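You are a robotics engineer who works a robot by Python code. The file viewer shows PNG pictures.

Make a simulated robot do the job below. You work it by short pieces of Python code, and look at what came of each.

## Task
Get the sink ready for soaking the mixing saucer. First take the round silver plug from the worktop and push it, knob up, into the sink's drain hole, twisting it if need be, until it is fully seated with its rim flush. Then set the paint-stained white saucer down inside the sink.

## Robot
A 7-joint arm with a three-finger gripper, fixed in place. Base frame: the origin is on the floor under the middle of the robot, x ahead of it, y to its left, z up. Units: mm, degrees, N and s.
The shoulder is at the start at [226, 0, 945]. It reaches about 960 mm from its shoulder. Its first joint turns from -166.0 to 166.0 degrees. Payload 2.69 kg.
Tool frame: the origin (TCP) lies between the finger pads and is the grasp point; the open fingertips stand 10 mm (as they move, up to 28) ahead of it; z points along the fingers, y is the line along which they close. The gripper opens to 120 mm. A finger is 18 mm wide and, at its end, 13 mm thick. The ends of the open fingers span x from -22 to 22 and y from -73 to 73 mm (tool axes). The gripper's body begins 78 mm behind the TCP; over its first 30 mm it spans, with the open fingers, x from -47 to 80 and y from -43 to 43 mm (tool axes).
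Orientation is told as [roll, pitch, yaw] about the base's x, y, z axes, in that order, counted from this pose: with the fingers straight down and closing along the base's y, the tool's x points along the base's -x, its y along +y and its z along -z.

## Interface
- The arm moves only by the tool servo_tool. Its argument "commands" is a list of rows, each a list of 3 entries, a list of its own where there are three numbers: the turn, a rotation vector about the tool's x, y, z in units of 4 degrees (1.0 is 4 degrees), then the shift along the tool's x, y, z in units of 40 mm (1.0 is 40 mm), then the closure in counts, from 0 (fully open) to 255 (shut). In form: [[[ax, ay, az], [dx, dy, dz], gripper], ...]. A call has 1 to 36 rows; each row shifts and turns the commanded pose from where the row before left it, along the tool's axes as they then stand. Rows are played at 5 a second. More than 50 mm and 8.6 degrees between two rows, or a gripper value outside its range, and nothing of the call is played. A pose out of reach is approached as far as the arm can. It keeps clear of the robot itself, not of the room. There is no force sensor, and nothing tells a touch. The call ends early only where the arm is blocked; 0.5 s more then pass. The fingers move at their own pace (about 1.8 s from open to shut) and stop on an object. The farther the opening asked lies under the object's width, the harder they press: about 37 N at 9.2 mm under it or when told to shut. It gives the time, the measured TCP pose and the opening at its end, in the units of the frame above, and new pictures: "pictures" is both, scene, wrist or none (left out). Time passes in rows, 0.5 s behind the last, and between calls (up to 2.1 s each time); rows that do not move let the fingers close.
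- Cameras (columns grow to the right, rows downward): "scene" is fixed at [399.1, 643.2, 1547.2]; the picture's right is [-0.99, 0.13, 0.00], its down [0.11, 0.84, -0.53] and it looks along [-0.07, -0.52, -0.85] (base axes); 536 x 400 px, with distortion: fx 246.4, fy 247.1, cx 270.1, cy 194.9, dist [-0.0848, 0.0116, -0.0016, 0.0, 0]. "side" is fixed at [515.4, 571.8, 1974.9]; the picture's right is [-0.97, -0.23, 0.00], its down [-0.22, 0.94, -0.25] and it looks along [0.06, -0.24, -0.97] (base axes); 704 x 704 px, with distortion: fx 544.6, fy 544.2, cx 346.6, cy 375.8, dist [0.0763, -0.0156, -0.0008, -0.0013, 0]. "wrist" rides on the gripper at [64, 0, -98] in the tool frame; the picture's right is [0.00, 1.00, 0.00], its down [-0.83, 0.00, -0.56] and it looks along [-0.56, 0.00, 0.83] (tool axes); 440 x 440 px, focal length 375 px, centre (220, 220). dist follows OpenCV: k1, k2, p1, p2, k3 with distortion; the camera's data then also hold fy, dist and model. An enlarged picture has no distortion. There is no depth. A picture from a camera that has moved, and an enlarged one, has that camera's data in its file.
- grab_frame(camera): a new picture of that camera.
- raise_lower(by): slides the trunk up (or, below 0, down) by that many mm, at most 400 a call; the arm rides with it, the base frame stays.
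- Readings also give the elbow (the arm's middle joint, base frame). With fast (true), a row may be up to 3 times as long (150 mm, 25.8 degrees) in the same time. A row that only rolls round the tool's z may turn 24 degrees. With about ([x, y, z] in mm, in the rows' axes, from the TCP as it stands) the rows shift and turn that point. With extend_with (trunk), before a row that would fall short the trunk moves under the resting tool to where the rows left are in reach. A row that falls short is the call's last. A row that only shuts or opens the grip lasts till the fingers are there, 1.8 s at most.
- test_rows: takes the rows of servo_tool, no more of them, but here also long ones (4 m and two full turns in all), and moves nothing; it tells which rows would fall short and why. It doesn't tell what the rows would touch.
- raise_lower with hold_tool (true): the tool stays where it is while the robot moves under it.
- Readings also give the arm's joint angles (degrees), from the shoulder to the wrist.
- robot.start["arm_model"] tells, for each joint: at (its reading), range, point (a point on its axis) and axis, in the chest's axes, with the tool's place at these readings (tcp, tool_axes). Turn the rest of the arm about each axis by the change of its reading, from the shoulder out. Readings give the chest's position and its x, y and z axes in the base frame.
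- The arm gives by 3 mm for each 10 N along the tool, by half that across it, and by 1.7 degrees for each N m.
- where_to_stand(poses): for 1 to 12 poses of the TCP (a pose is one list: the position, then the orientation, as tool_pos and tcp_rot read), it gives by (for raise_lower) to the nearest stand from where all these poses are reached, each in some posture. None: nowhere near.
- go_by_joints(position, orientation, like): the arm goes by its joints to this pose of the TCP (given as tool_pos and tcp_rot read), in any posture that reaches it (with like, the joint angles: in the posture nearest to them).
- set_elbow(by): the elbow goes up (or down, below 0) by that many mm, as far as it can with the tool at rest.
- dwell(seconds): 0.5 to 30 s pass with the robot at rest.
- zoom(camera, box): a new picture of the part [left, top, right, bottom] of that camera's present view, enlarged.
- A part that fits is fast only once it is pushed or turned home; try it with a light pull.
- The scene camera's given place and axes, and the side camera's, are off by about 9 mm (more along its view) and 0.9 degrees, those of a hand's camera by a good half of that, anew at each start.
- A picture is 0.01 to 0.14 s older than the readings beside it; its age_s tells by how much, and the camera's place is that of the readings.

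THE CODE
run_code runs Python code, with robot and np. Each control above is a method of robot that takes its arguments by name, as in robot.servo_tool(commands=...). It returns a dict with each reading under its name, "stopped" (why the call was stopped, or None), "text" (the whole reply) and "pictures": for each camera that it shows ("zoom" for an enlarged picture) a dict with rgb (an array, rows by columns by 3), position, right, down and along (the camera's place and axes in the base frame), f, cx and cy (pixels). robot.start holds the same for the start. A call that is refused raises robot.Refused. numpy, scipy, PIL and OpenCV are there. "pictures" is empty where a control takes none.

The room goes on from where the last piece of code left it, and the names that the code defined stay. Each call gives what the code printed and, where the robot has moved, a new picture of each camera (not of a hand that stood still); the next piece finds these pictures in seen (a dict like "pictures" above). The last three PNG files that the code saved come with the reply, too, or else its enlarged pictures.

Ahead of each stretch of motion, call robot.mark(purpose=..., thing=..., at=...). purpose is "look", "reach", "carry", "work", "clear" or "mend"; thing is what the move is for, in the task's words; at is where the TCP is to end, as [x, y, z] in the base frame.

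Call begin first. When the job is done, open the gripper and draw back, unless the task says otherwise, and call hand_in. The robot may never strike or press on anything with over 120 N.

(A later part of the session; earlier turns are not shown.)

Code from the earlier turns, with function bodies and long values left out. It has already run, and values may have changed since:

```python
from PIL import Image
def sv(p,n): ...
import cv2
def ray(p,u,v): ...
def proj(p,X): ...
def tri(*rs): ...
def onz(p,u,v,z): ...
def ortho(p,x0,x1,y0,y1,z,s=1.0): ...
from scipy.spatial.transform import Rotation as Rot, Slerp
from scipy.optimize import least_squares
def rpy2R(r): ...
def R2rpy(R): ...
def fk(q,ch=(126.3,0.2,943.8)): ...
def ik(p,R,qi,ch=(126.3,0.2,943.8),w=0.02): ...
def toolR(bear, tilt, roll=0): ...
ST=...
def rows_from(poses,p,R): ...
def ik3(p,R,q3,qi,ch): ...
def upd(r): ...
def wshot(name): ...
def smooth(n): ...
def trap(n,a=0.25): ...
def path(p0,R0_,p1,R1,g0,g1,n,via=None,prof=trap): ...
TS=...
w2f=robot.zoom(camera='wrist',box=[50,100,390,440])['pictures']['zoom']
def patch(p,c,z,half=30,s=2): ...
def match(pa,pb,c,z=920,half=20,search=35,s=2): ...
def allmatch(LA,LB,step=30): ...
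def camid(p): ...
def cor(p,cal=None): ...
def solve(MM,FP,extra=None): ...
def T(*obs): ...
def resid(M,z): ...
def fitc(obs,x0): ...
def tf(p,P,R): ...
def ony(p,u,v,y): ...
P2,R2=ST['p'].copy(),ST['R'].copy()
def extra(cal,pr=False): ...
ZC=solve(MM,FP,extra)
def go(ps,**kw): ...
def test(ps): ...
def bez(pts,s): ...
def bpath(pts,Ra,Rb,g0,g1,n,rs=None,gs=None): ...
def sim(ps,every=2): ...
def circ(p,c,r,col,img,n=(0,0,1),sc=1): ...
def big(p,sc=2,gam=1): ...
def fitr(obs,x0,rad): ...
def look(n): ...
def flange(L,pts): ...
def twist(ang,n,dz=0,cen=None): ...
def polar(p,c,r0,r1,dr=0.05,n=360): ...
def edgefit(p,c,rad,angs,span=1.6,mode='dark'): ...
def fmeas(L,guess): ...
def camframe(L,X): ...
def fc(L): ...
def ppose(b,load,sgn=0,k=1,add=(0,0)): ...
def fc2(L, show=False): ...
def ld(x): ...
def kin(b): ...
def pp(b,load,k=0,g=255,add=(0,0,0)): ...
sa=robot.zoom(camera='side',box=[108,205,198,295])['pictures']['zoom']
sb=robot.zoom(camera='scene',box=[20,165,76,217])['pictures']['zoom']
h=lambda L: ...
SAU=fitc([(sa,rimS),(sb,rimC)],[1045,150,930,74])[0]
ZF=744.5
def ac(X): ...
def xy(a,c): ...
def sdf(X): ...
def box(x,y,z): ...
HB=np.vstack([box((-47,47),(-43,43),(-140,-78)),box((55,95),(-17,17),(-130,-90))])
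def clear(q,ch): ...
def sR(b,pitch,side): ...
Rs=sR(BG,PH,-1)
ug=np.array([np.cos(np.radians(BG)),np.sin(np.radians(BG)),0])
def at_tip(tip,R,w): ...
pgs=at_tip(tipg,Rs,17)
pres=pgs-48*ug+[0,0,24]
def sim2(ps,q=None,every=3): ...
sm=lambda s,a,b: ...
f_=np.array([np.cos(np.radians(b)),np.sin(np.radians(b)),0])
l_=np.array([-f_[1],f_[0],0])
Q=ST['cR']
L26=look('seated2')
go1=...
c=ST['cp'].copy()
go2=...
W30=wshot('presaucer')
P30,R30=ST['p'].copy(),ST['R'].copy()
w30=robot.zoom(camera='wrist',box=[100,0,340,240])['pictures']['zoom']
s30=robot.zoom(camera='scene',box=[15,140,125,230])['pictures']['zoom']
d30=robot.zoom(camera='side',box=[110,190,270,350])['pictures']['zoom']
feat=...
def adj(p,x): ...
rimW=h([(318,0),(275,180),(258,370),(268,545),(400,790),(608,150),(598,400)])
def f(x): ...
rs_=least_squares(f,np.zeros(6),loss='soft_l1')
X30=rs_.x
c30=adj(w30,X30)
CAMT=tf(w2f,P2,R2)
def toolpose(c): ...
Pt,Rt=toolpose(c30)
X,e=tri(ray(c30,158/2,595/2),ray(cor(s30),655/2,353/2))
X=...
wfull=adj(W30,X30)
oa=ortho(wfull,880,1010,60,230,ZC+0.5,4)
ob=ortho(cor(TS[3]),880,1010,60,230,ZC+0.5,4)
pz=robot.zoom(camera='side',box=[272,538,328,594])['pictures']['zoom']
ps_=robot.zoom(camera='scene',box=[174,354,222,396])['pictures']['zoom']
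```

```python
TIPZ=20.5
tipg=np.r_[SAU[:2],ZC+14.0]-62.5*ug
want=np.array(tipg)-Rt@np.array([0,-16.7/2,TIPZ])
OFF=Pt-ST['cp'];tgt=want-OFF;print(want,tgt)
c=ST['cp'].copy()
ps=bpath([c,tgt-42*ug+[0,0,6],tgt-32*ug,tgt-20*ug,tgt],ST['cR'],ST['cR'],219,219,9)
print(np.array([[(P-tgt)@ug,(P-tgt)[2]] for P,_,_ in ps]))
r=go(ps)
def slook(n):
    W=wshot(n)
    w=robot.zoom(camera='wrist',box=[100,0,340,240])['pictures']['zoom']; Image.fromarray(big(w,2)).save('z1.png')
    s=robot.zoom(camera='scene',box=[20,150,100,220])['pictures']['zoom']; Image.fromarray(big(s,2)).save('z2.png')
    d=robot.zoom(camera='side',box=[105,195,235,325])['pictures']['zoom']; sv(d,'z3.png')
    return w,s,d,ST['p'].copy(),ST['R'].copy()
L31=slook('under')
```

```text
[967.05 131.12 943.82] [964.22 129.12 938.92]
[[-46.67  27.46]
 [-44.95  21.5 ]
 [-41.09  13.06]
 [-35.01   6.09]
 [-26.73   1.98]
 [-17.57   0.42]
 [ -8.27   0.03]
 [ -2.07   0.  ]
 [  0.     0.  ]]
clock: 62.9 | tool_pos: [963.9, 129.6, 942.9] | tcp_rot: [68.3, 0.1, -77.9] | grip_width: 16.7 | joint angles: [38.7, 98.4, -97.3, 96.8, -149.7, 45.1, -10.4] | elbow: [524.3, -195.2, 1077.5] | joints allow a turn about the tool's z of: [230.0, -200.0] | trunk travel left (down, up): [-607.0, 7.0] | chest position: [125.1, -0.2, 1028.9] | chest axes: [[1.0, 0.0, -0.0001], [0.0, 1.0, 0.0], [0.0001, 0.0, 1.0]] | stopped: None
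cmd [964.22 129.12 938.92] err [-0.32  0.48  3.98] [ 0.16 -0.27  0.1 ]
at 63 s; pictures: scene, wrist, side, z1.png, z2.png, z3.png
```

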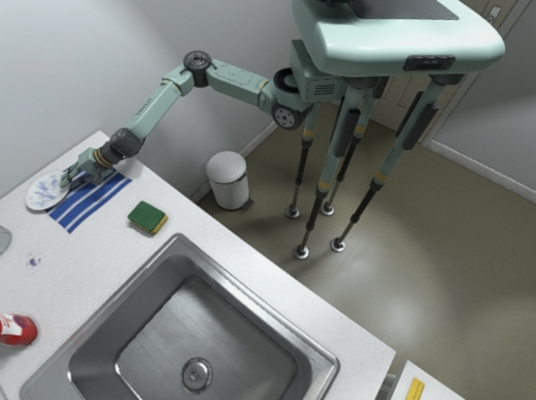

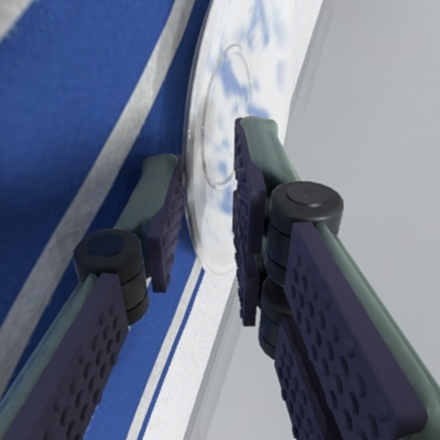

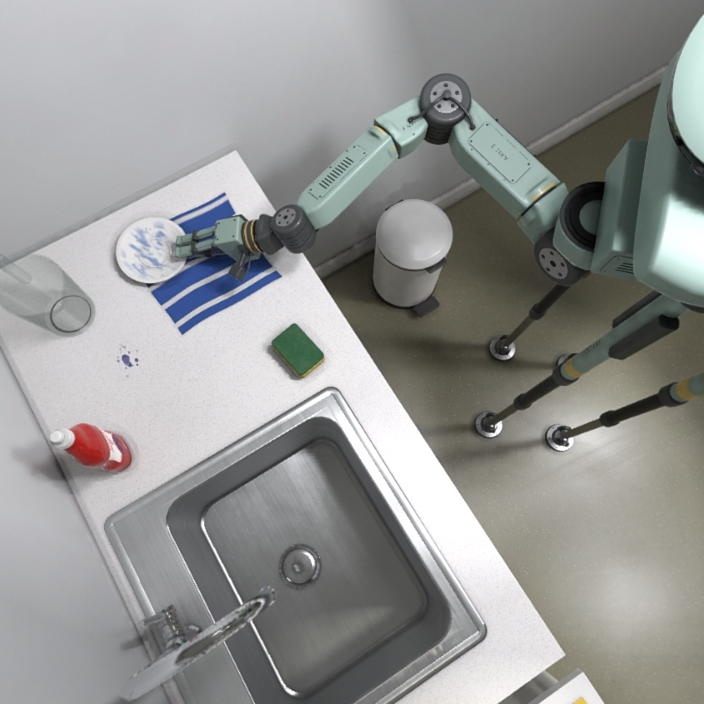

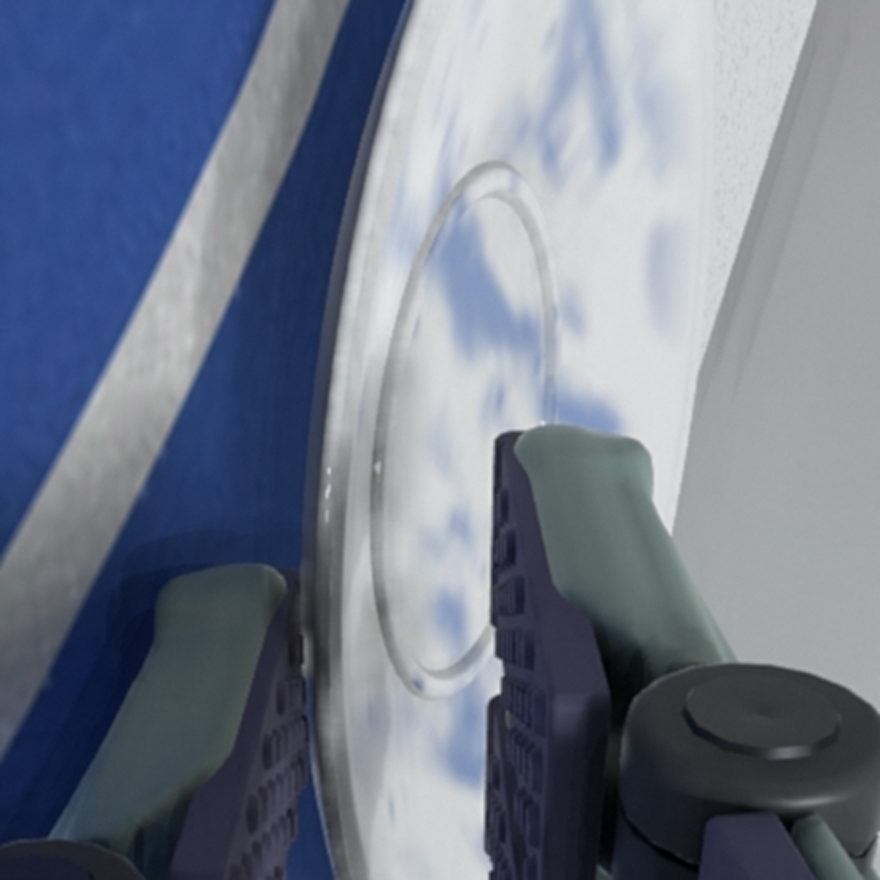

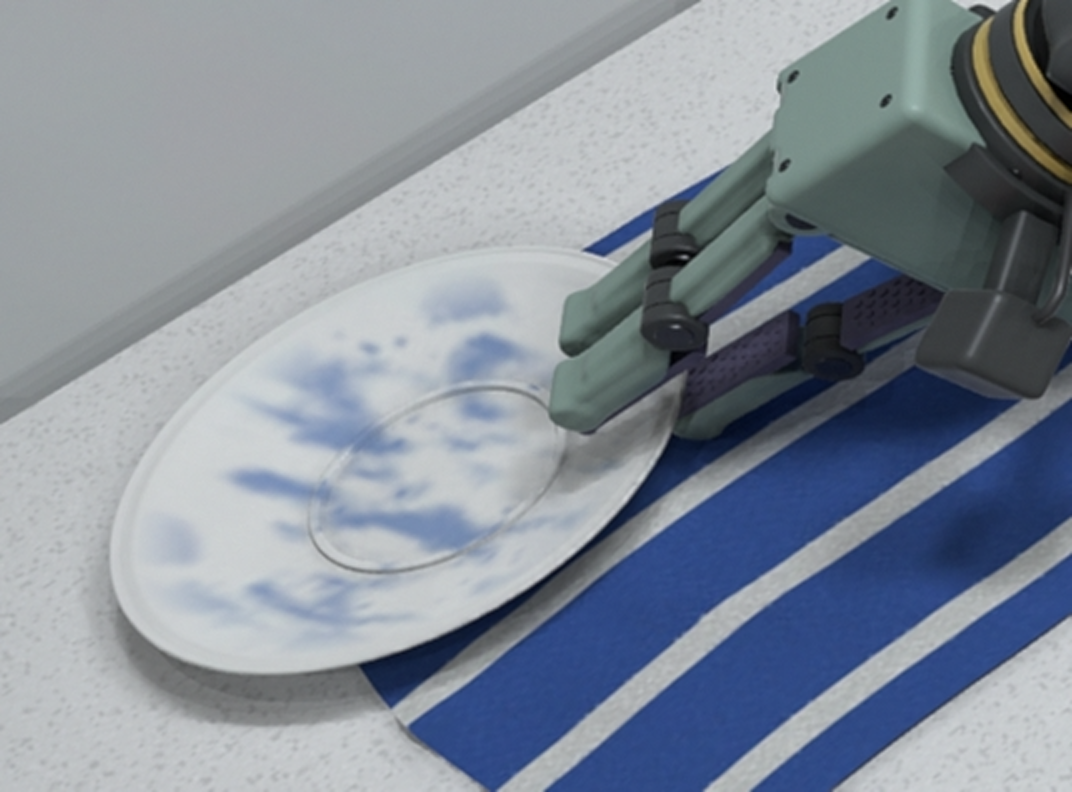

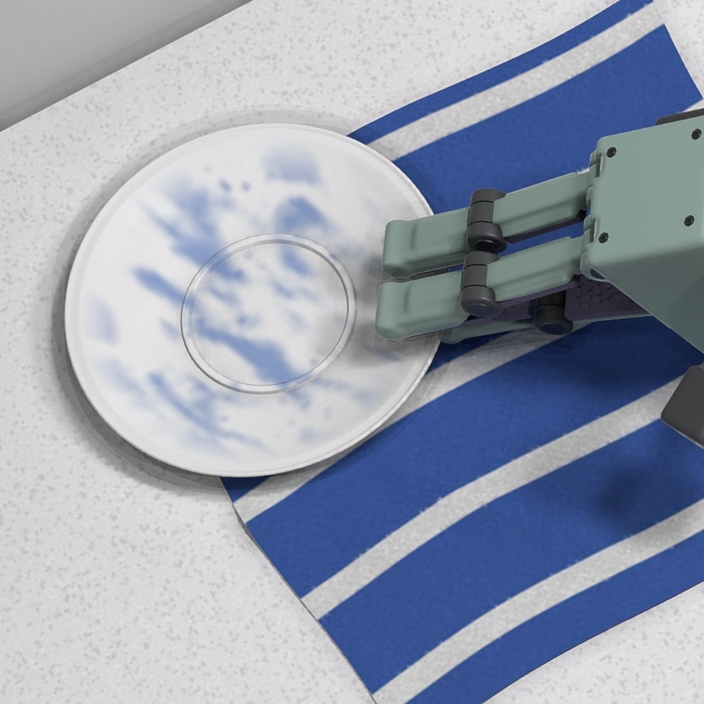

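```python
w,s,d,P,R=L31
SCR=np.array([(-17,42.1,-99),(17,42.1,-99),(-17,42.1,-134.5),(17,42.1,-134.5)])
Xs=np.array([T((d,*a),(s,b[0]/2,b[1]/2))[0] for a,b in (((611,152),(793,77)),((603,238),(784,165)),((696,134),(892,13)),((689,221),(885,101)))])
Ptrue=(Xs-SCR@R.T).mean(0);print('true tcp',Ptrue,'wanted',want)
tip=Ptrue+R@[0,-8.35,TIPZ];print('thumb tip r',np.linalg.norm(tip[:2]-SAU[:2]),'h',tip[2]-ZC)
for (a,b),(a0,b0) in ((((224,186),(369,348)),((299,187),(503,239))),(((246,186),(401,342)),((331,189),(545,231))),(((241,320),(403,492)),((323,383),(544,437)))):
    print(T((d,*a),(s,b[0]/2,b[1]/2))[0]-T((sa,*a0),(sb,b0[0]/2,b0[1]/2))[0])
g=robot.zoom(camera='wrist',box=[130,130,230,230])['pictures']['zoom']; Image.fromarray(big(g,2,0.6)).save('z1.png')
g=robot.zoom(camera='scene',box=[58,168,84,192])['pictures']['zoom']; Image.fromarray(big(g,2,0.6)).save('z2.png')
```

```text
true tcp [966.7  131.43 943.75] wanted [967.05 131.12 943.82]
thumb tip r 62.749336146750785 h 13.964367226528566
[-0.13  0.48  0.2 ]
[ 0.71 -0.5  -0.86]
[ 0.12 -0.77 -0.52]
at 63 s; pictures: z1.png, z2.png
```

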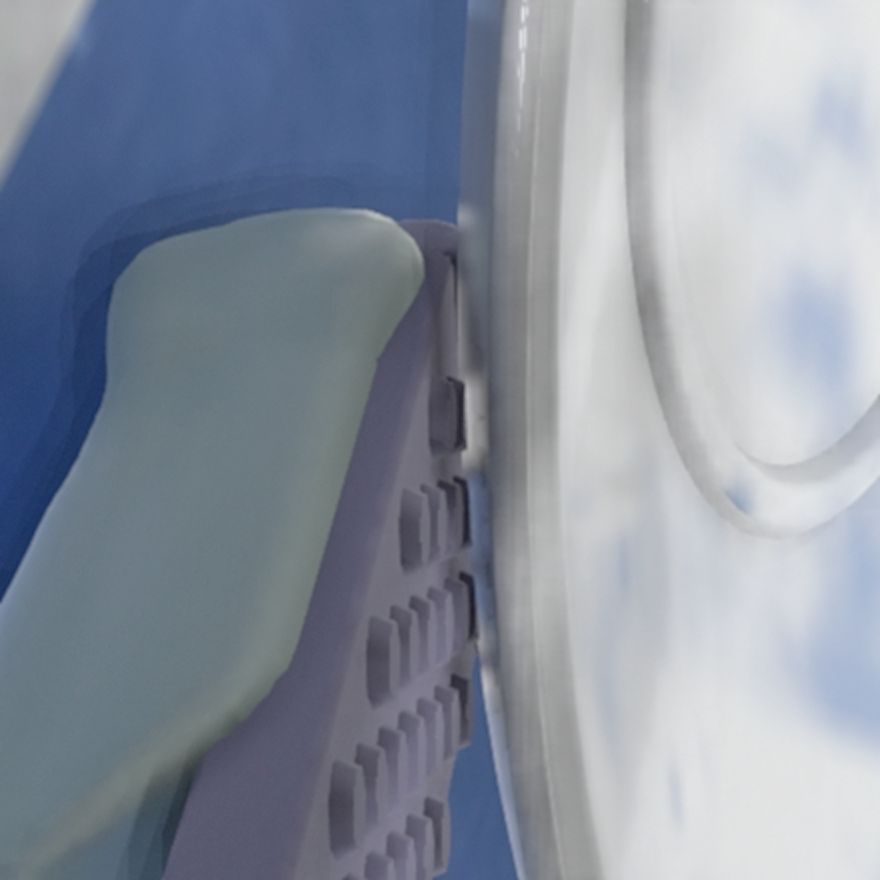

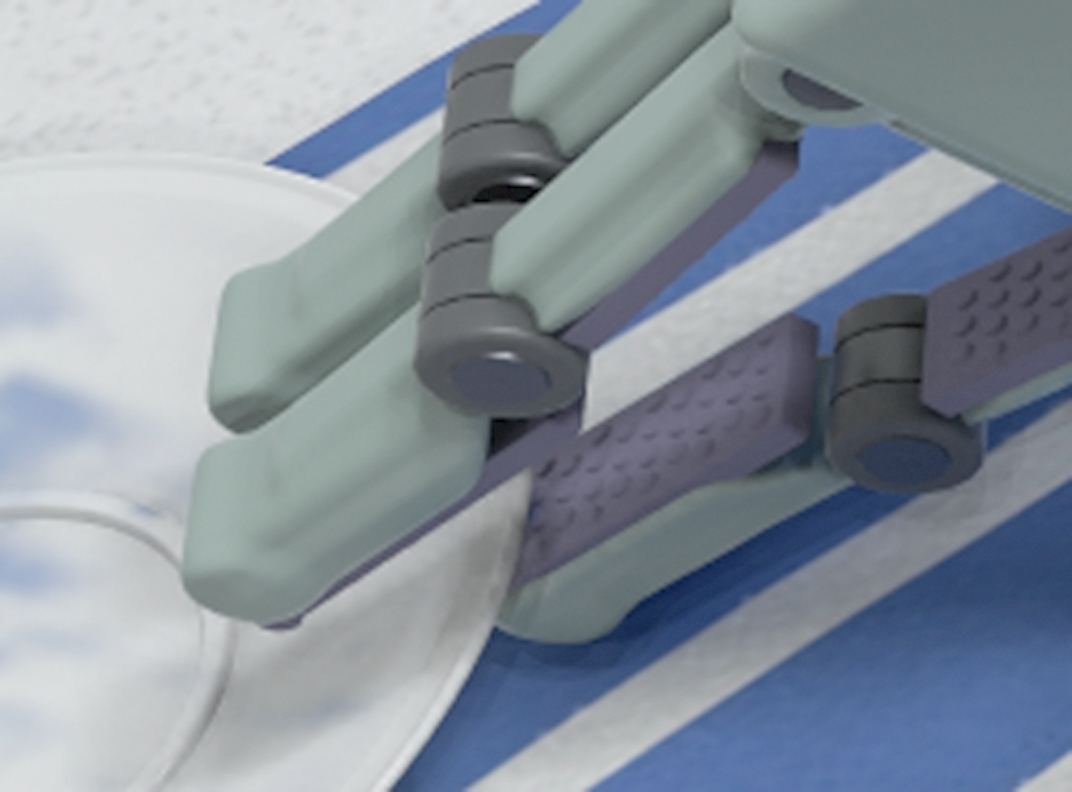

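```python
c=ST['cp'].copy();Q=ST['cR']
r=go([(c+1.0*ug,Q,255),(c+1.0*ug,Q,255),(c+1.0*ug,Q,255)])
L32=slook('closed')
```

```text
clock: 64.6 | tool_pos: [964.7, 130.7, 942.2] | tcp_rot: [68.0, 0.1, -77.8] | grip_width: 3.3 | joint angles: [38.7, 98.4, -97.4, 96.5, -149.5, 45.0, -10.5] | elbow: [524.3, -195.2, 1077.5] | joints allow a turn about the tool's z of: [230.0, -200.0] | trunk travel left (down, up): [-607.0, 7.0] | chest position: [125.1, -0.2, 1028.9] | chest axes: [[1.0, 0.0, -0.0001], [0.0, 1.0, 0.0], [0.0001, 0.0, 1.0]] | stopped: None
cmd [965.2  129.33 938.92] err [-0.5   1.37  3.28] [0.1  0.02 0.2 ]
at 65 s; pictures: scene, wrist, side, z1.png, z2.png, z3.png
```

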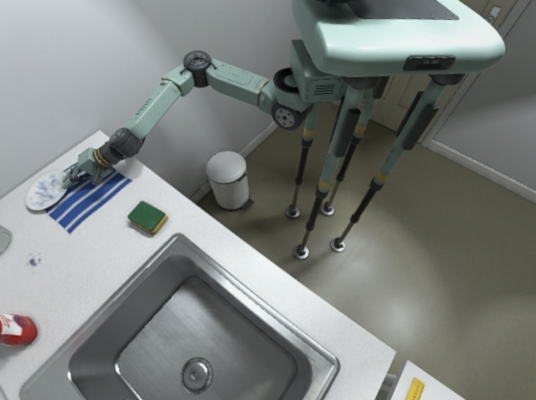

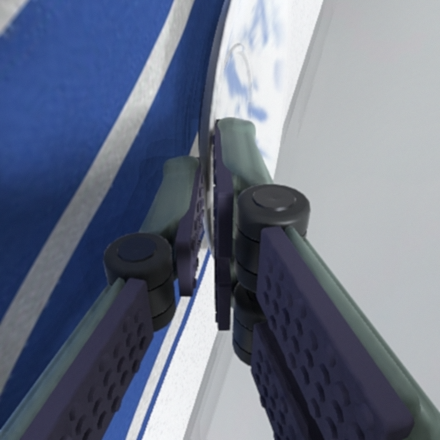

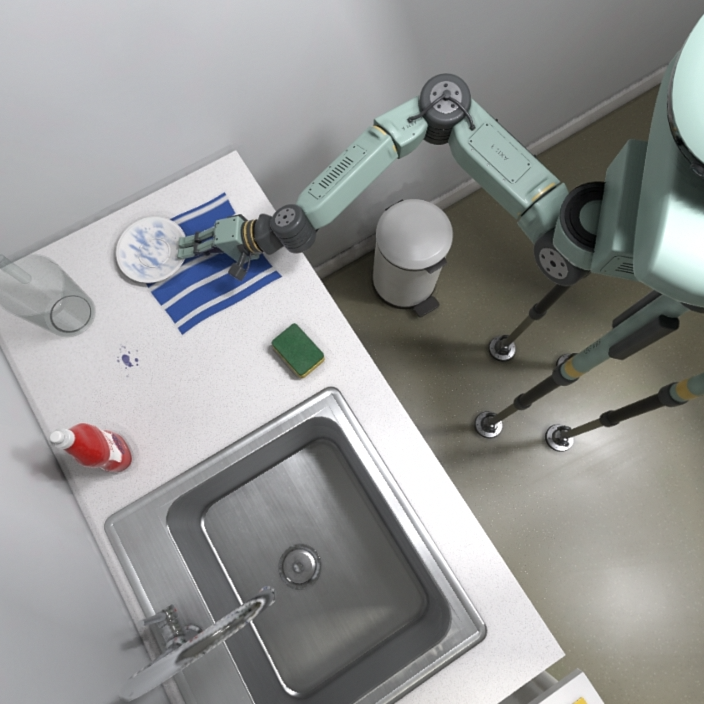

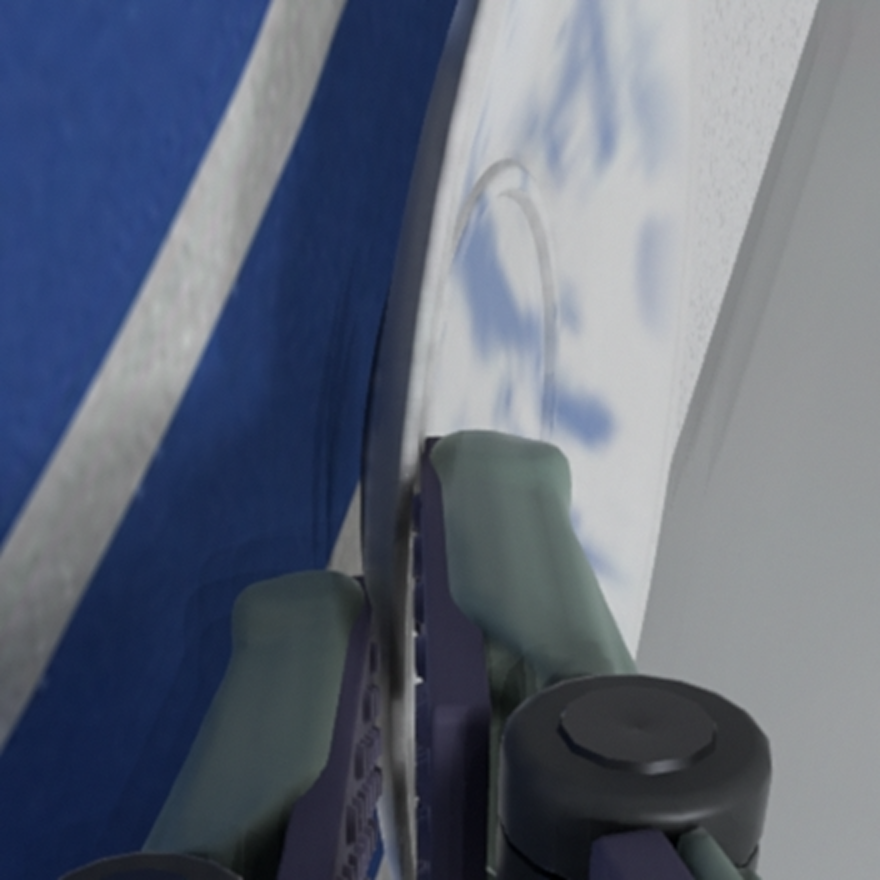

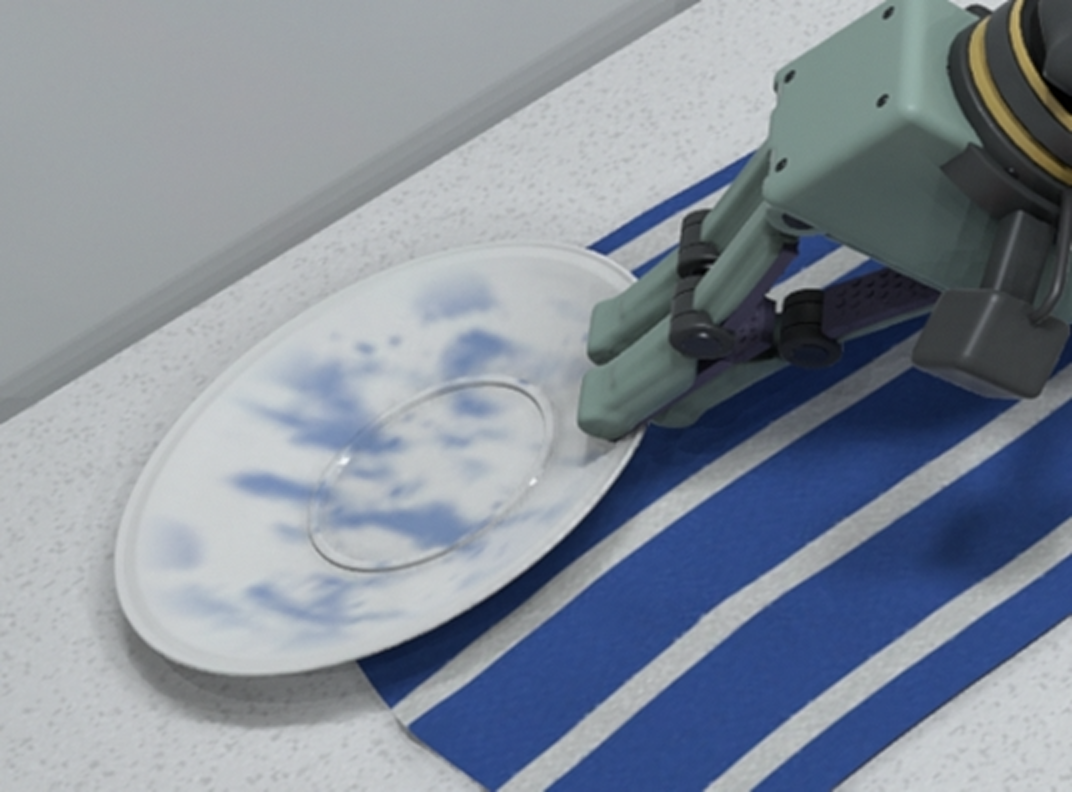

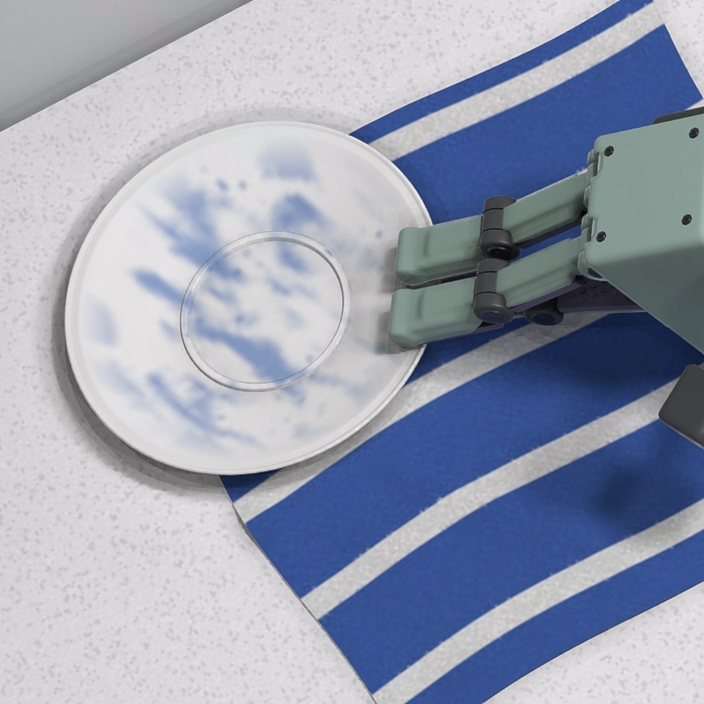

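```python
robot.mark(purpose='carry',thing='paint-stained white saucer',at=[636.0,636.0,812.0])
c=ST['cp'].copy();Q=ST['cR']
r=go(bpath([c,c+[0,0,35],c+[-12,10,50]],Q,Q,255,255,8))
W=wshot('lifted')
w=robot.zoom(camera='wrist',box=[100,0,340,240])['pictures']['zoom']; Image.fromarray(big(w,2)).save('z1.png')
s=robot.zoom(camera='scene',box=[10,145,90,215])['pictures']['zoom']; Image.fromarray(big(s,2)).save('z2.png')
d=robot.zoom(camera='side',box=[100,190,230,320])['pictures']['zoom']; sv(d,'z3.png')
L33=(w,s,d,ST['p'].copy(),ST['R'].copy())
```

```text
clock: 66.5 | tool_pos: [954.6, 140.6, 991.4] | tcp_rot: [67.9, 0.0, -78.0] | grip_width: 3.3 | joint angles: [38.9, 103.4, -94.2, 98.1, -142.7, 47.2, -12.9] | elbow: [520.0, -191.2, 1112.1] | joints allow a turn about the tool's z of: [240.0, -180.0] | trunk travel left (down, up): [-607.0, 7.0] | chest position: [125.2, -0.2, 1028.9] | chest axes: [[1.0, 0.0, -0.0002], [0.0, 1.0, -0.0001], [0.0002, 0.0001, 1.0]] | stopped: None
cmd [953.2  139.33 988.92] err [1.4  1.27 2.48] [-0.02  0.1   0.  ]
at 67 s; pictures: scene, wrist, side, z1.png, z2.png, z3.png
```

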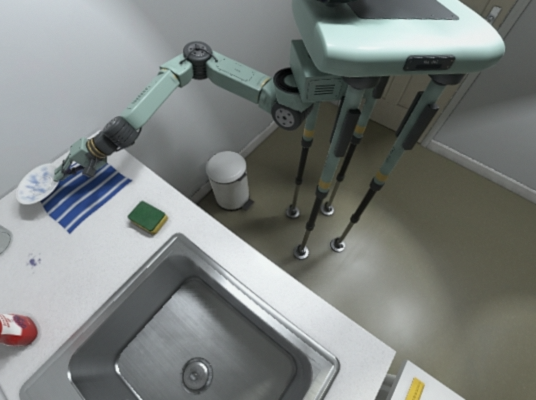

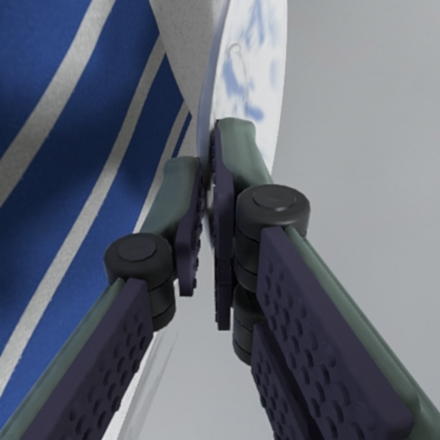

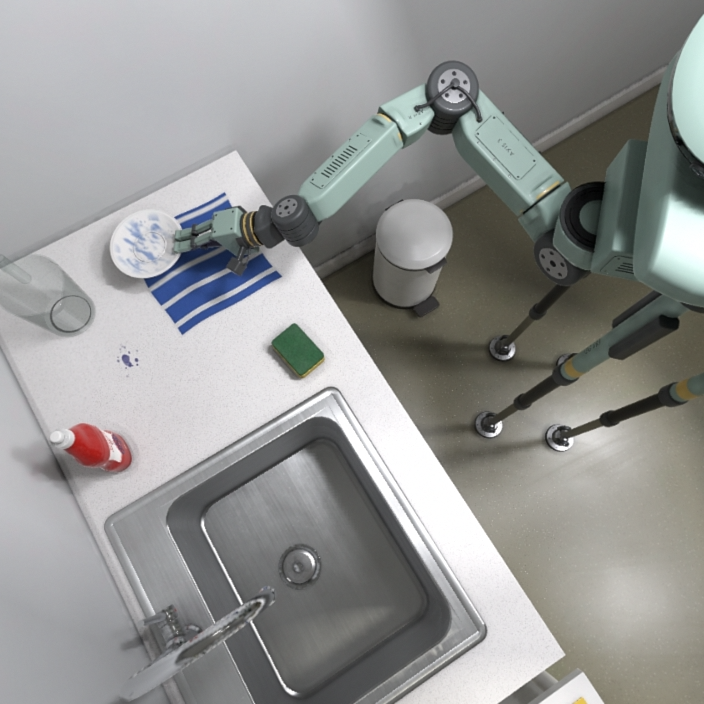

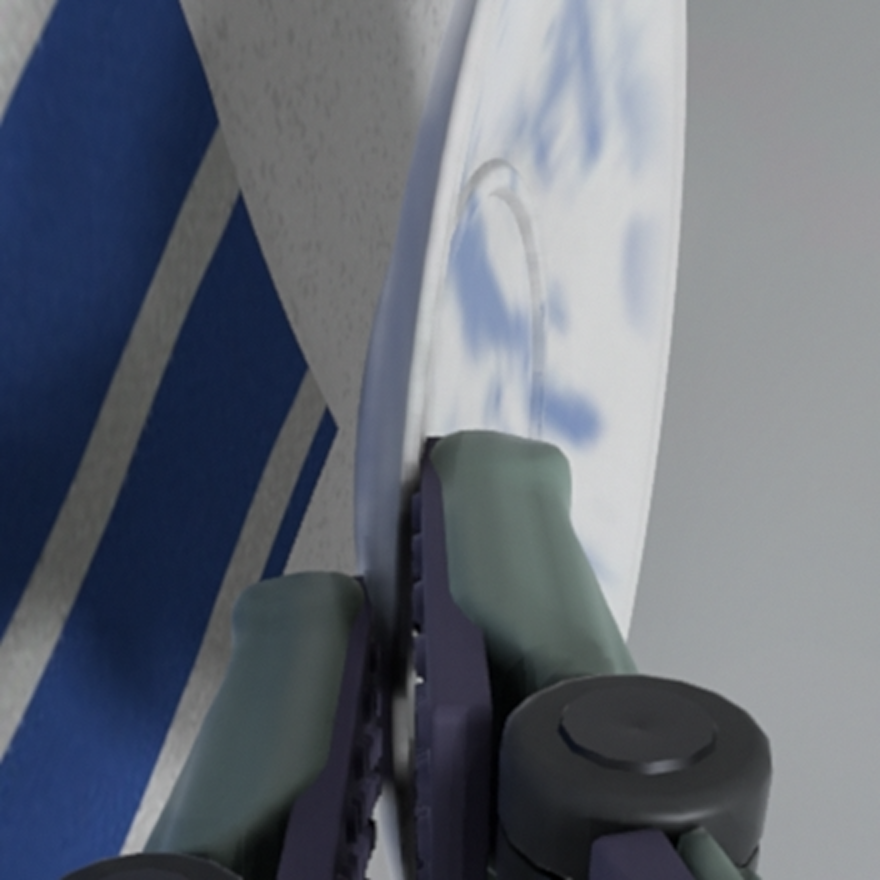

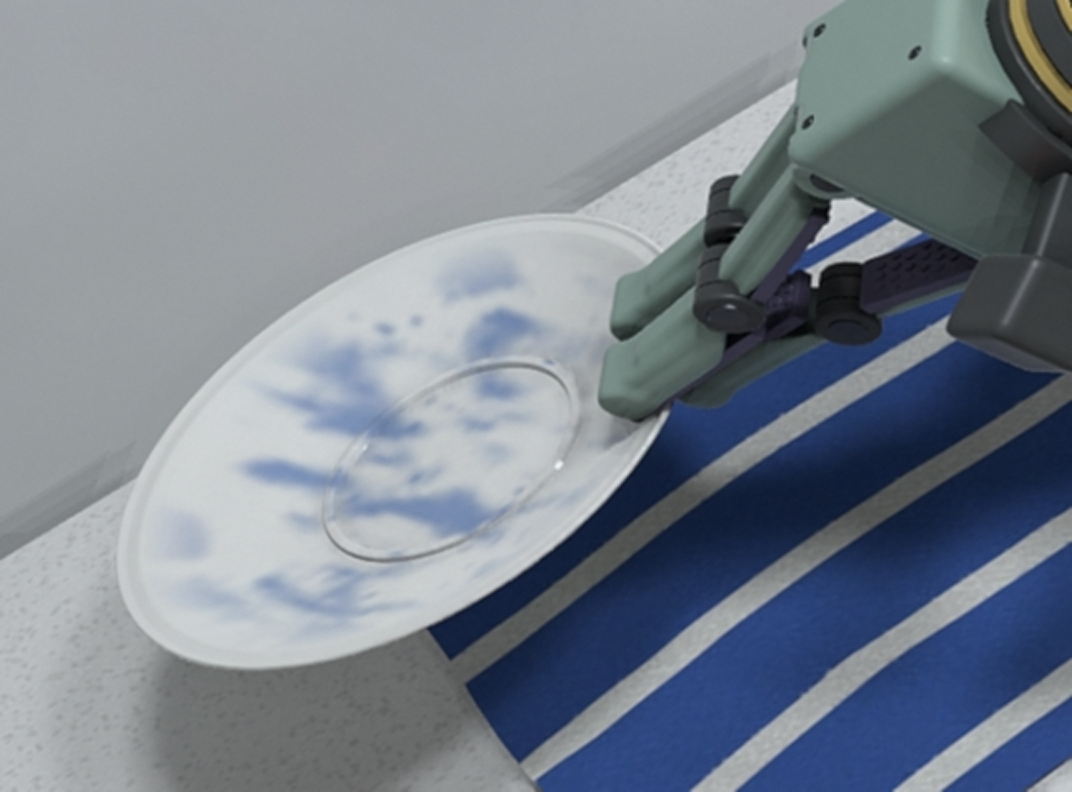

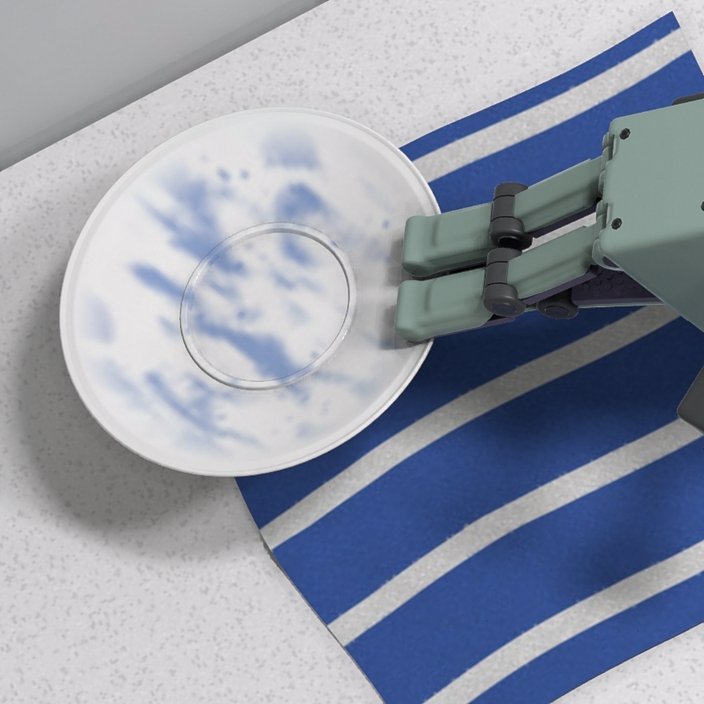

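```python
def fit3(obs,c0,n0,rad=74.56):
    def f(x):
        n=np.array([x[3],x[4],1.]);n/=np.linalg.norm(n);res=[]
        for c,pts in obs:
            for u,v in pts:
                o,d=ray(c,u,v);X=o+d*((x[:3]-o)@n)/(d@n);res.append((np.linalg.norm(X-x[:3])-rad)*abs(d@n)**0.7)
        return res
    r=least_squares(f,np.r_[c0,n0[0]/n0[2],n0[1]/n0[2]],loss='soft_l1',f_scale=0.4);n=np.array([r.x[3],r.x[4],1.]);return r.x[:3],n/np.linalg.norm(n),round(float(np.sqrt(np.mean(r.fun**2))),2)
w,s,d,P,R=L33
Xs=np.array([T((d,*a),(s,b[0]/2,b[1]/2))[0] for a,b in (((625,133),(819,30)),((617,223),(808,122)))])
Pt=(Xs-SCR[:2]@R.T).mean(0);print('true tcp',Pt,P)
c,n,e=fit3([(cor(d),[(60,312),(285,106),(220,476),(130,172),(400,150),(370,424),(110,425),(437,205)]),(cor(s),h([(117,550),(245,669),(550,213),(350,276),(190,408),(520,577),(640,452),(150,635),(650,238)]))],[1035,158,985],[0.08,0,1])
print(c,n,e,'tilt',np.degrees(np.arccos(n[2])))
SC_T=R.T@(c-Pt);SN_T=R.T@n;print('in tool',SC_T,SN_T,'level at pitch',np.degrees(np.arctan2(-SN_T[2],SN_T[1])))
print('near rim in tool',SC_T-74.56*np.cross([1,0,0],SN_T)/np.linalg.norm(np.cross([1,0,0],SN_T)))
fz=robot.zoom(camera='side',box=[160,420,360,620])['pictures']['zoom']
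o1=ortho(cor(fz),540,880,480,820,ZF+1,2.5)
o2=ortho(cor(robot.zoom(camera='scene',box=[60,270,240,400])['pictures']['zoom']),540,880,480,820,ZF+1,2.5)
def px(p): return (int((p[0]-540)*2.5),int((820-p[1])*2.5))
for o in (o1,o2):
    for a in (300,325,350): cv2.line(o,px(xy(a,0)),px(xy(a,300)),(255,255,0),1)
    for c_ in (25,50): cv2.line(o,px(xy(100,c_)),px(xy(380,c_)),(0,255,255),1)
    cv2.circle(o,px(xy(255,118)),int(74.5*2.5),(255,0,0),1)
Image.fromarray(o1).save('z1.png');Image.fromarray(o2).save('z2.png')
```

```text
true tcp [956.15 140.37 992.71] [954.6 140.6 991.4]
[1034.42  156.69  984.09] [0.1  0.03 1.  ] 0.66 tilt 5.728055381175231
in tool [-0.31 22.1  77.32] [ 0.01  0.96 -0.28] level at pitch 16.380678204404504
near rim in tool [-0.31  1.07  5.79]
at 67 s; pictures: z1.png, z2.png
```

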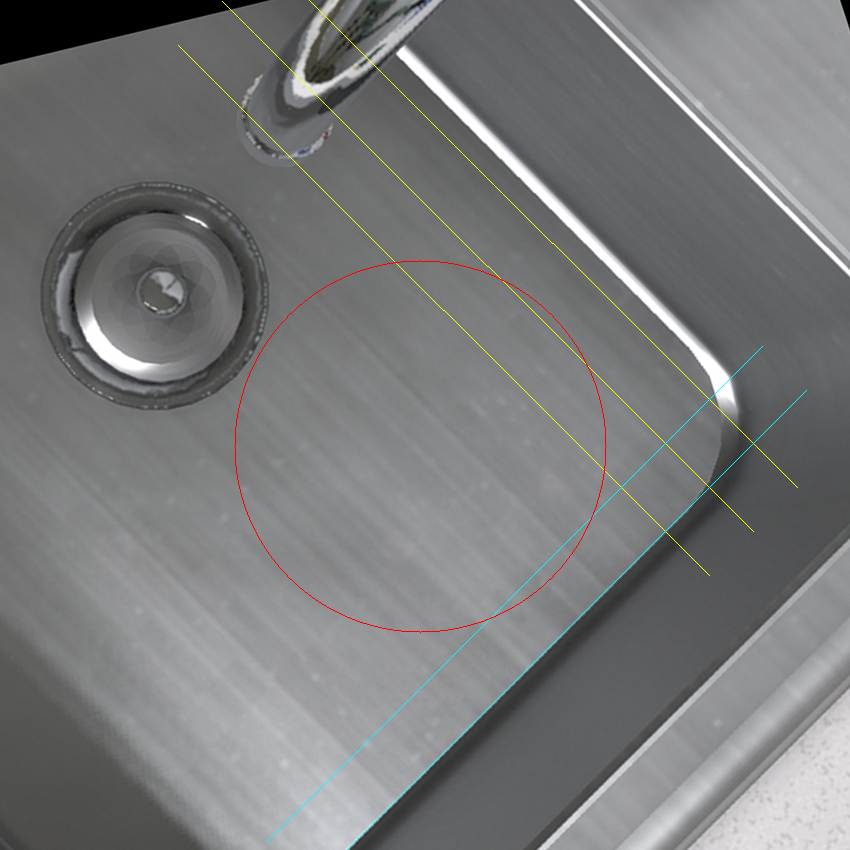

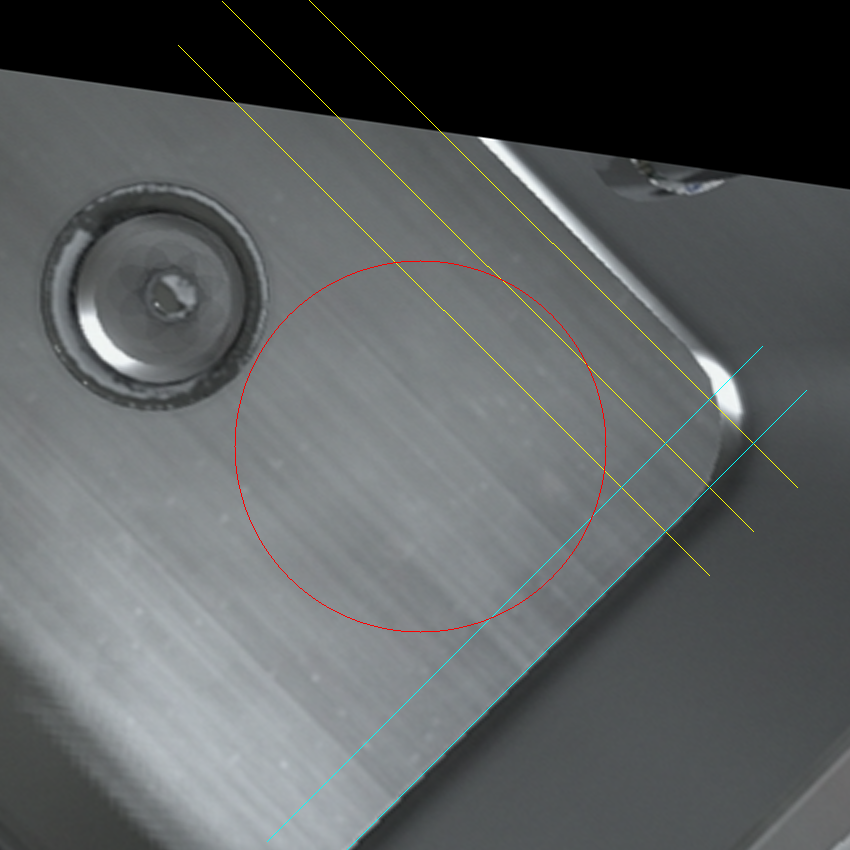

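```python
BP=5;up_=np.array([np.cos(np.radians(BP)),np.sin(np.radians(BP)),0]);Zu=np.array([0,0,1.])
CF=np.r_[xy(265,118),745.0];RF=33.0
PIV=CF+RF*up_
def Epos(th): t=np.radians(th);return PIV+(-(74.5+RF)*np.cos(t)+19.0*np.sin(t))*up_+((74.5+RF)*np.sin(t)+19.0*np.cos(t))*Zu
ET=np.array([-0.3,1.07,5.8])
def touch(pf): R=sR(BP,pf,-1);return Epos(pf-16.4)-R@ET,R
tt=np.linspace(0,2*np.pi,24,endpoint=False);e1=np.cross([1,0,0],SN_T);e1/=np.linalg.norm(e1);e2=np.cross(SN_T,e1)
SP=np.vstack([SC_T+74.5*(np.outer(np.cos(tt),e1)+np.outer(np.sin(tt),e2)),SC_T-19.2*SN_T+RF*(np.outer(np.cos(tt),e1)+np.outer(np.sin(tt),e2))])
SPOUT=np.array([[611,709,1105+k] for k in (0,30,60,90)]+[[625,723,1230],[660,757,1270]],float)
def sim3(ps,q=None,every=3,held=True):
    q=ST['q'].copy() if q is None else q.copy();W={}
    for i,(P,Q,g) in enumerate(ps):
        q,e=ik(P,Q,q,ST['ch']);cl=clear(q,ST['ch']);S=P+SP@Q.T;H=P+HB@Q.T;k=fk(q,ST['ch'])[2]
        if held: cl['saucer']=sdf(S).min();cl['floor']=S[:,2].min()-745;cl['bottle']=np.linalg.norm(S[:,:2]-[990,570],axis=1).min()-40;cl['plug']=np.linalg.norm(np.vstack([S,H])-[601,702,760],axis=1).min()-20
        cl['spout']=min(np.linalg.norm(H[:,None]-SPOUT[None],axis=2).min()-15,np.linalg.norm(np.array([k[5],P-170*Q[:,2]])[:,None]-SPOUT[None],axis=2).min()-65)
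        for a,b in cl.items(): W[a]=min(W.get(a,999),b)
        if i%every==0 or i==len(ps)-1: print(np.round(P),np.round(q),round(e,1),{a:round(b) for a,b in cl.items()})
    print('worst',{a:round(b) for a,b in W.items()});return q
c=ST['cp'].copy()
for pf in (38,40):
    pt,Rt_=touch(pf);hov=pt+[0,0,14]
    car=bpath([c,[850,260,1030],[650,440,1040],[622,585,960],hov+[0,-5,70],hov],ST['cR'],Rt_,255,255,34,rs=lambda s:sm(s,0.3,0.85))
    print(pf,pt);qh=sim3(car+[(pt,Rt_,255)],every=5)
```

```text
38 [650.48 642.94 804.97]
[952. 140. 989.] [  39.  103.  -94.   98. -143.   48.  -12.] 0.0 {'fore': 118, 'wrist': 102, 'elbow': 330, 'neck': 75, 'body': 60, 'saucer': 40, 'floor': 214, 'bottle': 301, 'plug': 577, 'spout': 529}
[ 916.  181. 1001.] [  36.  105.  -93.  104. -144.   55.   -9.] 0.0 {'fore': 130, 'wrist': 114, 'elbow': 324, 'neck': 86, 'body': 71, 'saucer': 51, 'floor': 225, 'bottle': 258, 'plug': 536, 'spout': 477}
[ 832.  274. 1014.] [  27.  108.  -91.  112. -143.   71.   -0.] 0.0 {'fore': 143, 'wrist': 127, 'elbow': 291, 'neck': 99, 'body': 84, 'saucer': 64, 'floor': 238, 'bottle': 177, 'plug': 443, 'spout': 363}
[ 748.  379. 1009.] [   9.  109.  -91.  109. -136.   87.    6.] 0.0 {'fore': 156, 'wrist': 140, 'elbow': 233, 'neck': 105, 'body': 86, 'saucer': 50, 'floor': 224, 'bottle': 129, 'plug': 350, 'spout': 241}
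[679. 491. 979.] [ -13.  106.  -94.   95. -131.   95.   10.] 0.0 {'fore': 146, 'wrist': 130, 'elbow': 171, 'neck': 91, 'body': 71, 'saucer': 10, 'floor': 184, 'bottle': 133, 'plug': 252, 'spout': 132}
[646. 600. 909.] [ -33.   98.  -98.   70. -131.   93.    8.] 0.0 {'fore': 98, 'wrist': 84, 'elbow': 107, 'neck': 75, 'body': 63, 'saucer': 5, 'floor': 103, 'bottle': 162, 'plug': 138, 'spout': 101}
[650. 641. 833.] [ -42.   91. -101.   55. -135.   86.    8.] 0.0 {'fore': 32, 'wrist': 37, 'elbow': 62, 'neck': 47, 'body': 74, 'saucer': 16, 'floor': 28, 'bottle': 167, 'plug': 73, 'spout': 143}
[650. 643. 805.] [ -43.   89. -103.   53. -136.   84.    9.] 0.0 {'fore': 8, 'wrist': 23, 'elbow': 49, 'neck': 37, 'body': 72, 'saucer': 11, 'floor': 0, 'bottle': 168, 'plug': 55, 'spout': 163}
worst {'fore': 8, 'wrist': 23, 'elbow': 49, 'neck': 37, 'body': 60, 'saucer': -21, 'floor': 0, 'bottle': 124, 'plug': 55, 'spout': 100}
40 [652.62 643.12 808.36]
[952. 140. 989.] [  39.  103.  -94.   98. -143.   48.  -12.] 0.0 {'fore': 118, 'wrist': 102, 'elbow': 330, 'neck': 75, 'body': 60, 'saucer': 39, 'floor': 213, 'bottle': 301, 'plug': 577, 'spout': 529}
[ 916.  181. 1001.] [  36.  105.  -93.  104. -144.   55.   -9.] 0.0 {'fore': 130, 'wrist': 114, 'elbow': 324, 'neck': 86, 'body': 71, 'saucer': 51, 'floor': 225, 'bottle': 258, 'plug': 536, 'spout': 477}
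[ 833.  273. 1014.] [  27.  108.  -91.  112. -143.   71.   -0.] 0.0 {'fore': 143, 'wrist': 127, 'elbow': 291, 'neck': 99, 'body': 84, 'saucer': 64, 'floor': 238, 'bottle': 177, 'plug': 444, 'spout': 363}
[ 748.  378. 1009.] [   9.  109.  -90.  109. -135.   86.    6.] 0.0 {'fore': 158, 'wrist': 142, 'elbow': 234, 'neck': 106, 'body': 88, 'saucer': 49, 'floor': 223, 'bottle': 130, 'plug': 352, 'spout': 242}
[680. 490. 980.] [ -13.  106.  -93.   95. -130.   95.    9.] 0.0 {'fore': 152, 'wrist': 136, 'elbow': 173, 'neck': 95, 'body': 74, 'saucer': 8, 'floor': 182, 'bottle': 134, 'plug': 253, 'spout': 132}
[648. 599. 911.] [ -33.   98.  -97.   69. -129.   93.    7.] 0.0 {'fore': 106, 'wrist': 94, 'elbow': 109, 'neck': 82, 'body': 69, 'saucer': 5, 'floor': 103, 'bottle': 163, 'plug': 139, 'spout': 95}
[652. 641. 836.] [ -42.   91. -101.   54. -133.   85.    6.] 0.0 {'fore': 41, 'wrist': 47, 'elbow': 65, 'neck': 56, 'body': 79, 'saucer': 16, 'floor': 28, 'bottle': 167, 'plug': 76, 'spout': 134}
[653. 643. 808.] [ -43.   89. -102.   52. -134.   83.    7.] 0.0 {'fore': 17, 'wrist': 33, 'elbow': 52, 'neck': 45, 'body': 77, 'saucer': 10, 'floor': 0, 'bottle': 167, 'plug': 58, 'spout': 151}
worst {'fore': 17, 'wrist': 33, 'elbow': 52, 'neck': 45, 'body': 60, 'saucer': -22, 'floor': 0, 'bottle': 125, 'plug': 58, 'spout': 95}
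at 67 s; pictures: none, as the robot has not moved
```

```python
pf=41
pt,Rt_=touch(pf);pt=pt+[0,0,max(0,745-(pt+SP@Rt_.T)[:,2].min())];hov=pt+[0,0,12]
OFFc=np.array([1.5,1.5,3.0])
car=bpath([c,[860,250,1040],[650,440,1075],[600,625,1020],hov+[-18,3,110],hov-OFFc],ST['cR'],Rt_,255,255,36,rs=lambda s:sm(s,0.35,0.88))
rw=rows_from(car,c,ST['cR']);print(max(np.linalg.norm(r[0])*4 for r in rw),max(np.linalg.norm(r[1])*40 for r in rw))
print(pt);qh=sim3(car+[(pt,Rt_,255)],every=2);test(car+[(pt-OFFc,Rt_,255)])
```

```text
1.4142098196608757 27.451964905888723
[653.74 643.22 810.25]
[952. 140. 989.] [  39.  103.  -94.   98. -143.   48.  -12.] 0.0 {'fore': 119, 'wrist': 103, 'elbow': 330, 'neck': 75, 'body': 60, 'saucer': 40, 'floor': 214, 'bottle': 301, 'plug': 577, 'spout': 529}
[945. 149. 993.] [  38.  104.  -94.   99. -143.   49.  -12.] 0.0 {'fore': 122, 'wrist': 106, 'elbow': 330, 'neck': 79, 'body': 64, 'saucer': 44, 'floor': 218, 'bottle': 292, 'plug': 569, 'spout': 518}
[ 929.  167. 1000.] [  37.  104.  -93.  102. -143.   52.  -10.] 0.0 {'fore': 130, 'wrist': 114, 'elbow': 328, 'neck': 86, 'body': 71, 'saucer': 51, 'floor': 225, 'bottle': 273, 'plug': 553, 'spout': 495}
[ 905.  193. 1009.] [  36.  106.  -92.  105. -143.   57.   -8.] 0.0 {'fore': 139, 'wrist': 123, 'elbow': 324, 'neck': 95, 'body': 80, 'saucer': 60, 'floor': 234, 'bottle': 246, 'plug': 527, 'spout': 462}
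[ 873.  228. 1019.] [  32.  107.  -91.  108. -142.   63.   -5.] 0.0 {'fore': 149, 'wrist': 133, 'elbow': 315, 'neck': 105, 'body': 90, 'saucer': 70, 'floor': 244, 'bottle': 213, 'plug': 493, 'spout': 417}
[ 837.  269. 1028.] [  28.  109.  -90.  111. -141.   69.   -1.] 0.0 {'fore': 157, 'wrist': 141, 'elbow': 301, 'neck': 113, 'body': 98, 'saucer': 78, 'floor': 252, 'bottle': 180, 'plug': 456, 'spout': 368}
[ 802.  311. 1033.] [  22.  110.  -89.  112. -140.   76.    2.] 0.0 {'fore': 162, 'wrist': 146, 'elbow': 283, 'neck': 119, 'body': 104, 'saucer': 84, 'floor': 258, 'bottle': 153, 'plug': 421, 'spout': 320}
[ 768.  354. 1036.] [  14.  111.  -89.  111. -137.   82.    4.] 0.0 {'fore': 170, 'wrist': 154, 'elbow': 262, 'neck': 125, 'body': 108, 'saucer': 84, 'floor': 258, 'bottle': 133, 'plug': 387, 'spout': 270}
[ 736.  398. 1035.] [   6.  112.  -89.  108. -133.   87.    5.] 0.0 {'fore': 180, 'wrist': 164, 'elbow': 241, 'neck': 130, 'body': 112, 'saucer': 78, 'floor': 252, 'bottle': 123, 'plug': 357, 'spout': 219}
[ 705.  444. 1031.] [  -3.  111.  -90.  102. -130.   92.    6.] 0.0 {'fore': 185, 'wrist': 169, 'elbow': 220, 'neck': 132, 'body': 111, 'saucer': 68, 'floor': 242, 'bottle': 124, 'plug': 327, 'spout': 170}
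[ 678.  490. 1021.] [ -12.  110.  -91.   95. -128.   95.    7.] 0.0 {'fore': 185, 'wrist': 169, 'elbow': 198, 'neck': 130, 'body': 109, 'saucer': 54, 'floor': 228, 'bottle': 134, 'plug': 285, 'spout': 123}
[ 656.  537. 1005.] [ -21.  108.  -93.   86. -127.   96.    7.] 0.0 {'fore': 177, 'wrist': 161, 'elbow': 175, 'neck': 124, 'body': 104, 'saucer': 35, 'floor': 206, 'bottle': 149, 'plug': 242, 'spout': 84}
[640. 582. 978.] [ -30.  105.  -95.   76. -127.   96.    6.] 0.0 {'fore': 159, 'wrist': 144, 'elbow': 150, 'neck': 114, 'body': 97, 'saucer': 13, 'floor': 175, 'bottle': 166, 'plug': 195, 'spout': 69}
[635. 619. 937.] [ -37.  101.  -97.   65. -128.   93.    5.] 0.0 {'fore': 128, 'wrist': 118, 'elbow': 121, 'neck': 101, 'body': 89, 'saucer': 31, 'floor': 130, 'bottle': 178, 'plug': 145, 'spout': 75}
[640. 637. 893.] [ -41.   96.  -99.   57. -129.   89.    4.] 0.0 {'fore': 92, 'wrist': 89, 'elbow': 95, 'neck': 87, 'body': 78, 'saucer': 35, 'floor': 82, 'bottle': 179, 'plug': 107, 'spout': 93}
[646. 642. 857.] [ -42.   93. -100.   55. -130.   86.    5.] 0.0 {'fore': 62, 'wrist': 63, 'elbow': 77, 'neck': 70, 'body': 78, 'saucer': 23, 'floor': 47, 'bottle': 174, 'plug': 87, 'spout': 118}
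[650. 642. 833.] [ -42.   92. -101.   53. -131.   85.    6.] 0.0 {'fore': 41, 'wrist': 48, 'elbow': 65, 'neck': 57, 'body': 78, 'saucer': 16, 'floor': 23, 'bottle': 171, 'plug': 71, 'spout': 134}
[652. 642. 821.] [ -42.   91. -102.   53. -132.   84.    6.] 0.0 {'fore': 31, 'wrist': 41, 'elbow': 59, 'neck': 52, 'body': 78, 'saucer': 14, 'floor': 11, 'bottle': 169, 'plug': 65, 'spout': 140}
[654. 643. 810.] [ -43.   90. -102.   51. -132.   83.    6.] 0.0 {'fore': 22, 'wrist': 38, 'elbow': 54, 'neck': 49, 'body': 79, 'saucer': 10, 'floor': 0, 'bottle': 167, 'plug': 59, 'spout': 146}
worst {'fore': 22, 'wrist': 38, 'elbow': 54, 'neck': 49, 'body': 60, 'saucer': 10, 'floor': 0, 'bottle': 122, 'plug': 59, 'spout': 69}
Traceback (most recent call last):
  File "code63", line 6, in <module>
    print(pt);qh=sim3(car+[(pt,Rt_,255)],every=2);test(car+[(pt-OFFc,Rt_,255)])
                                                  ~~~~^^^^^^^^^^^^^^^^^^^^^^^^^
  File "code18", line 10, in test
    def test(ps): print(robot.test_rows(commands=rows_from(ps,ST['cp'],ST['cR']))['text'])
                        ~~~~~~~~~~~~~~~^^^^^^^^^^^^^^^^^^^^^^^^^^^^^^^^^^^^^^^^^^
Refused: the rows must be a list of 1 to 36 entries
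at 67 s; pictures: none, as the robot has not moved
```

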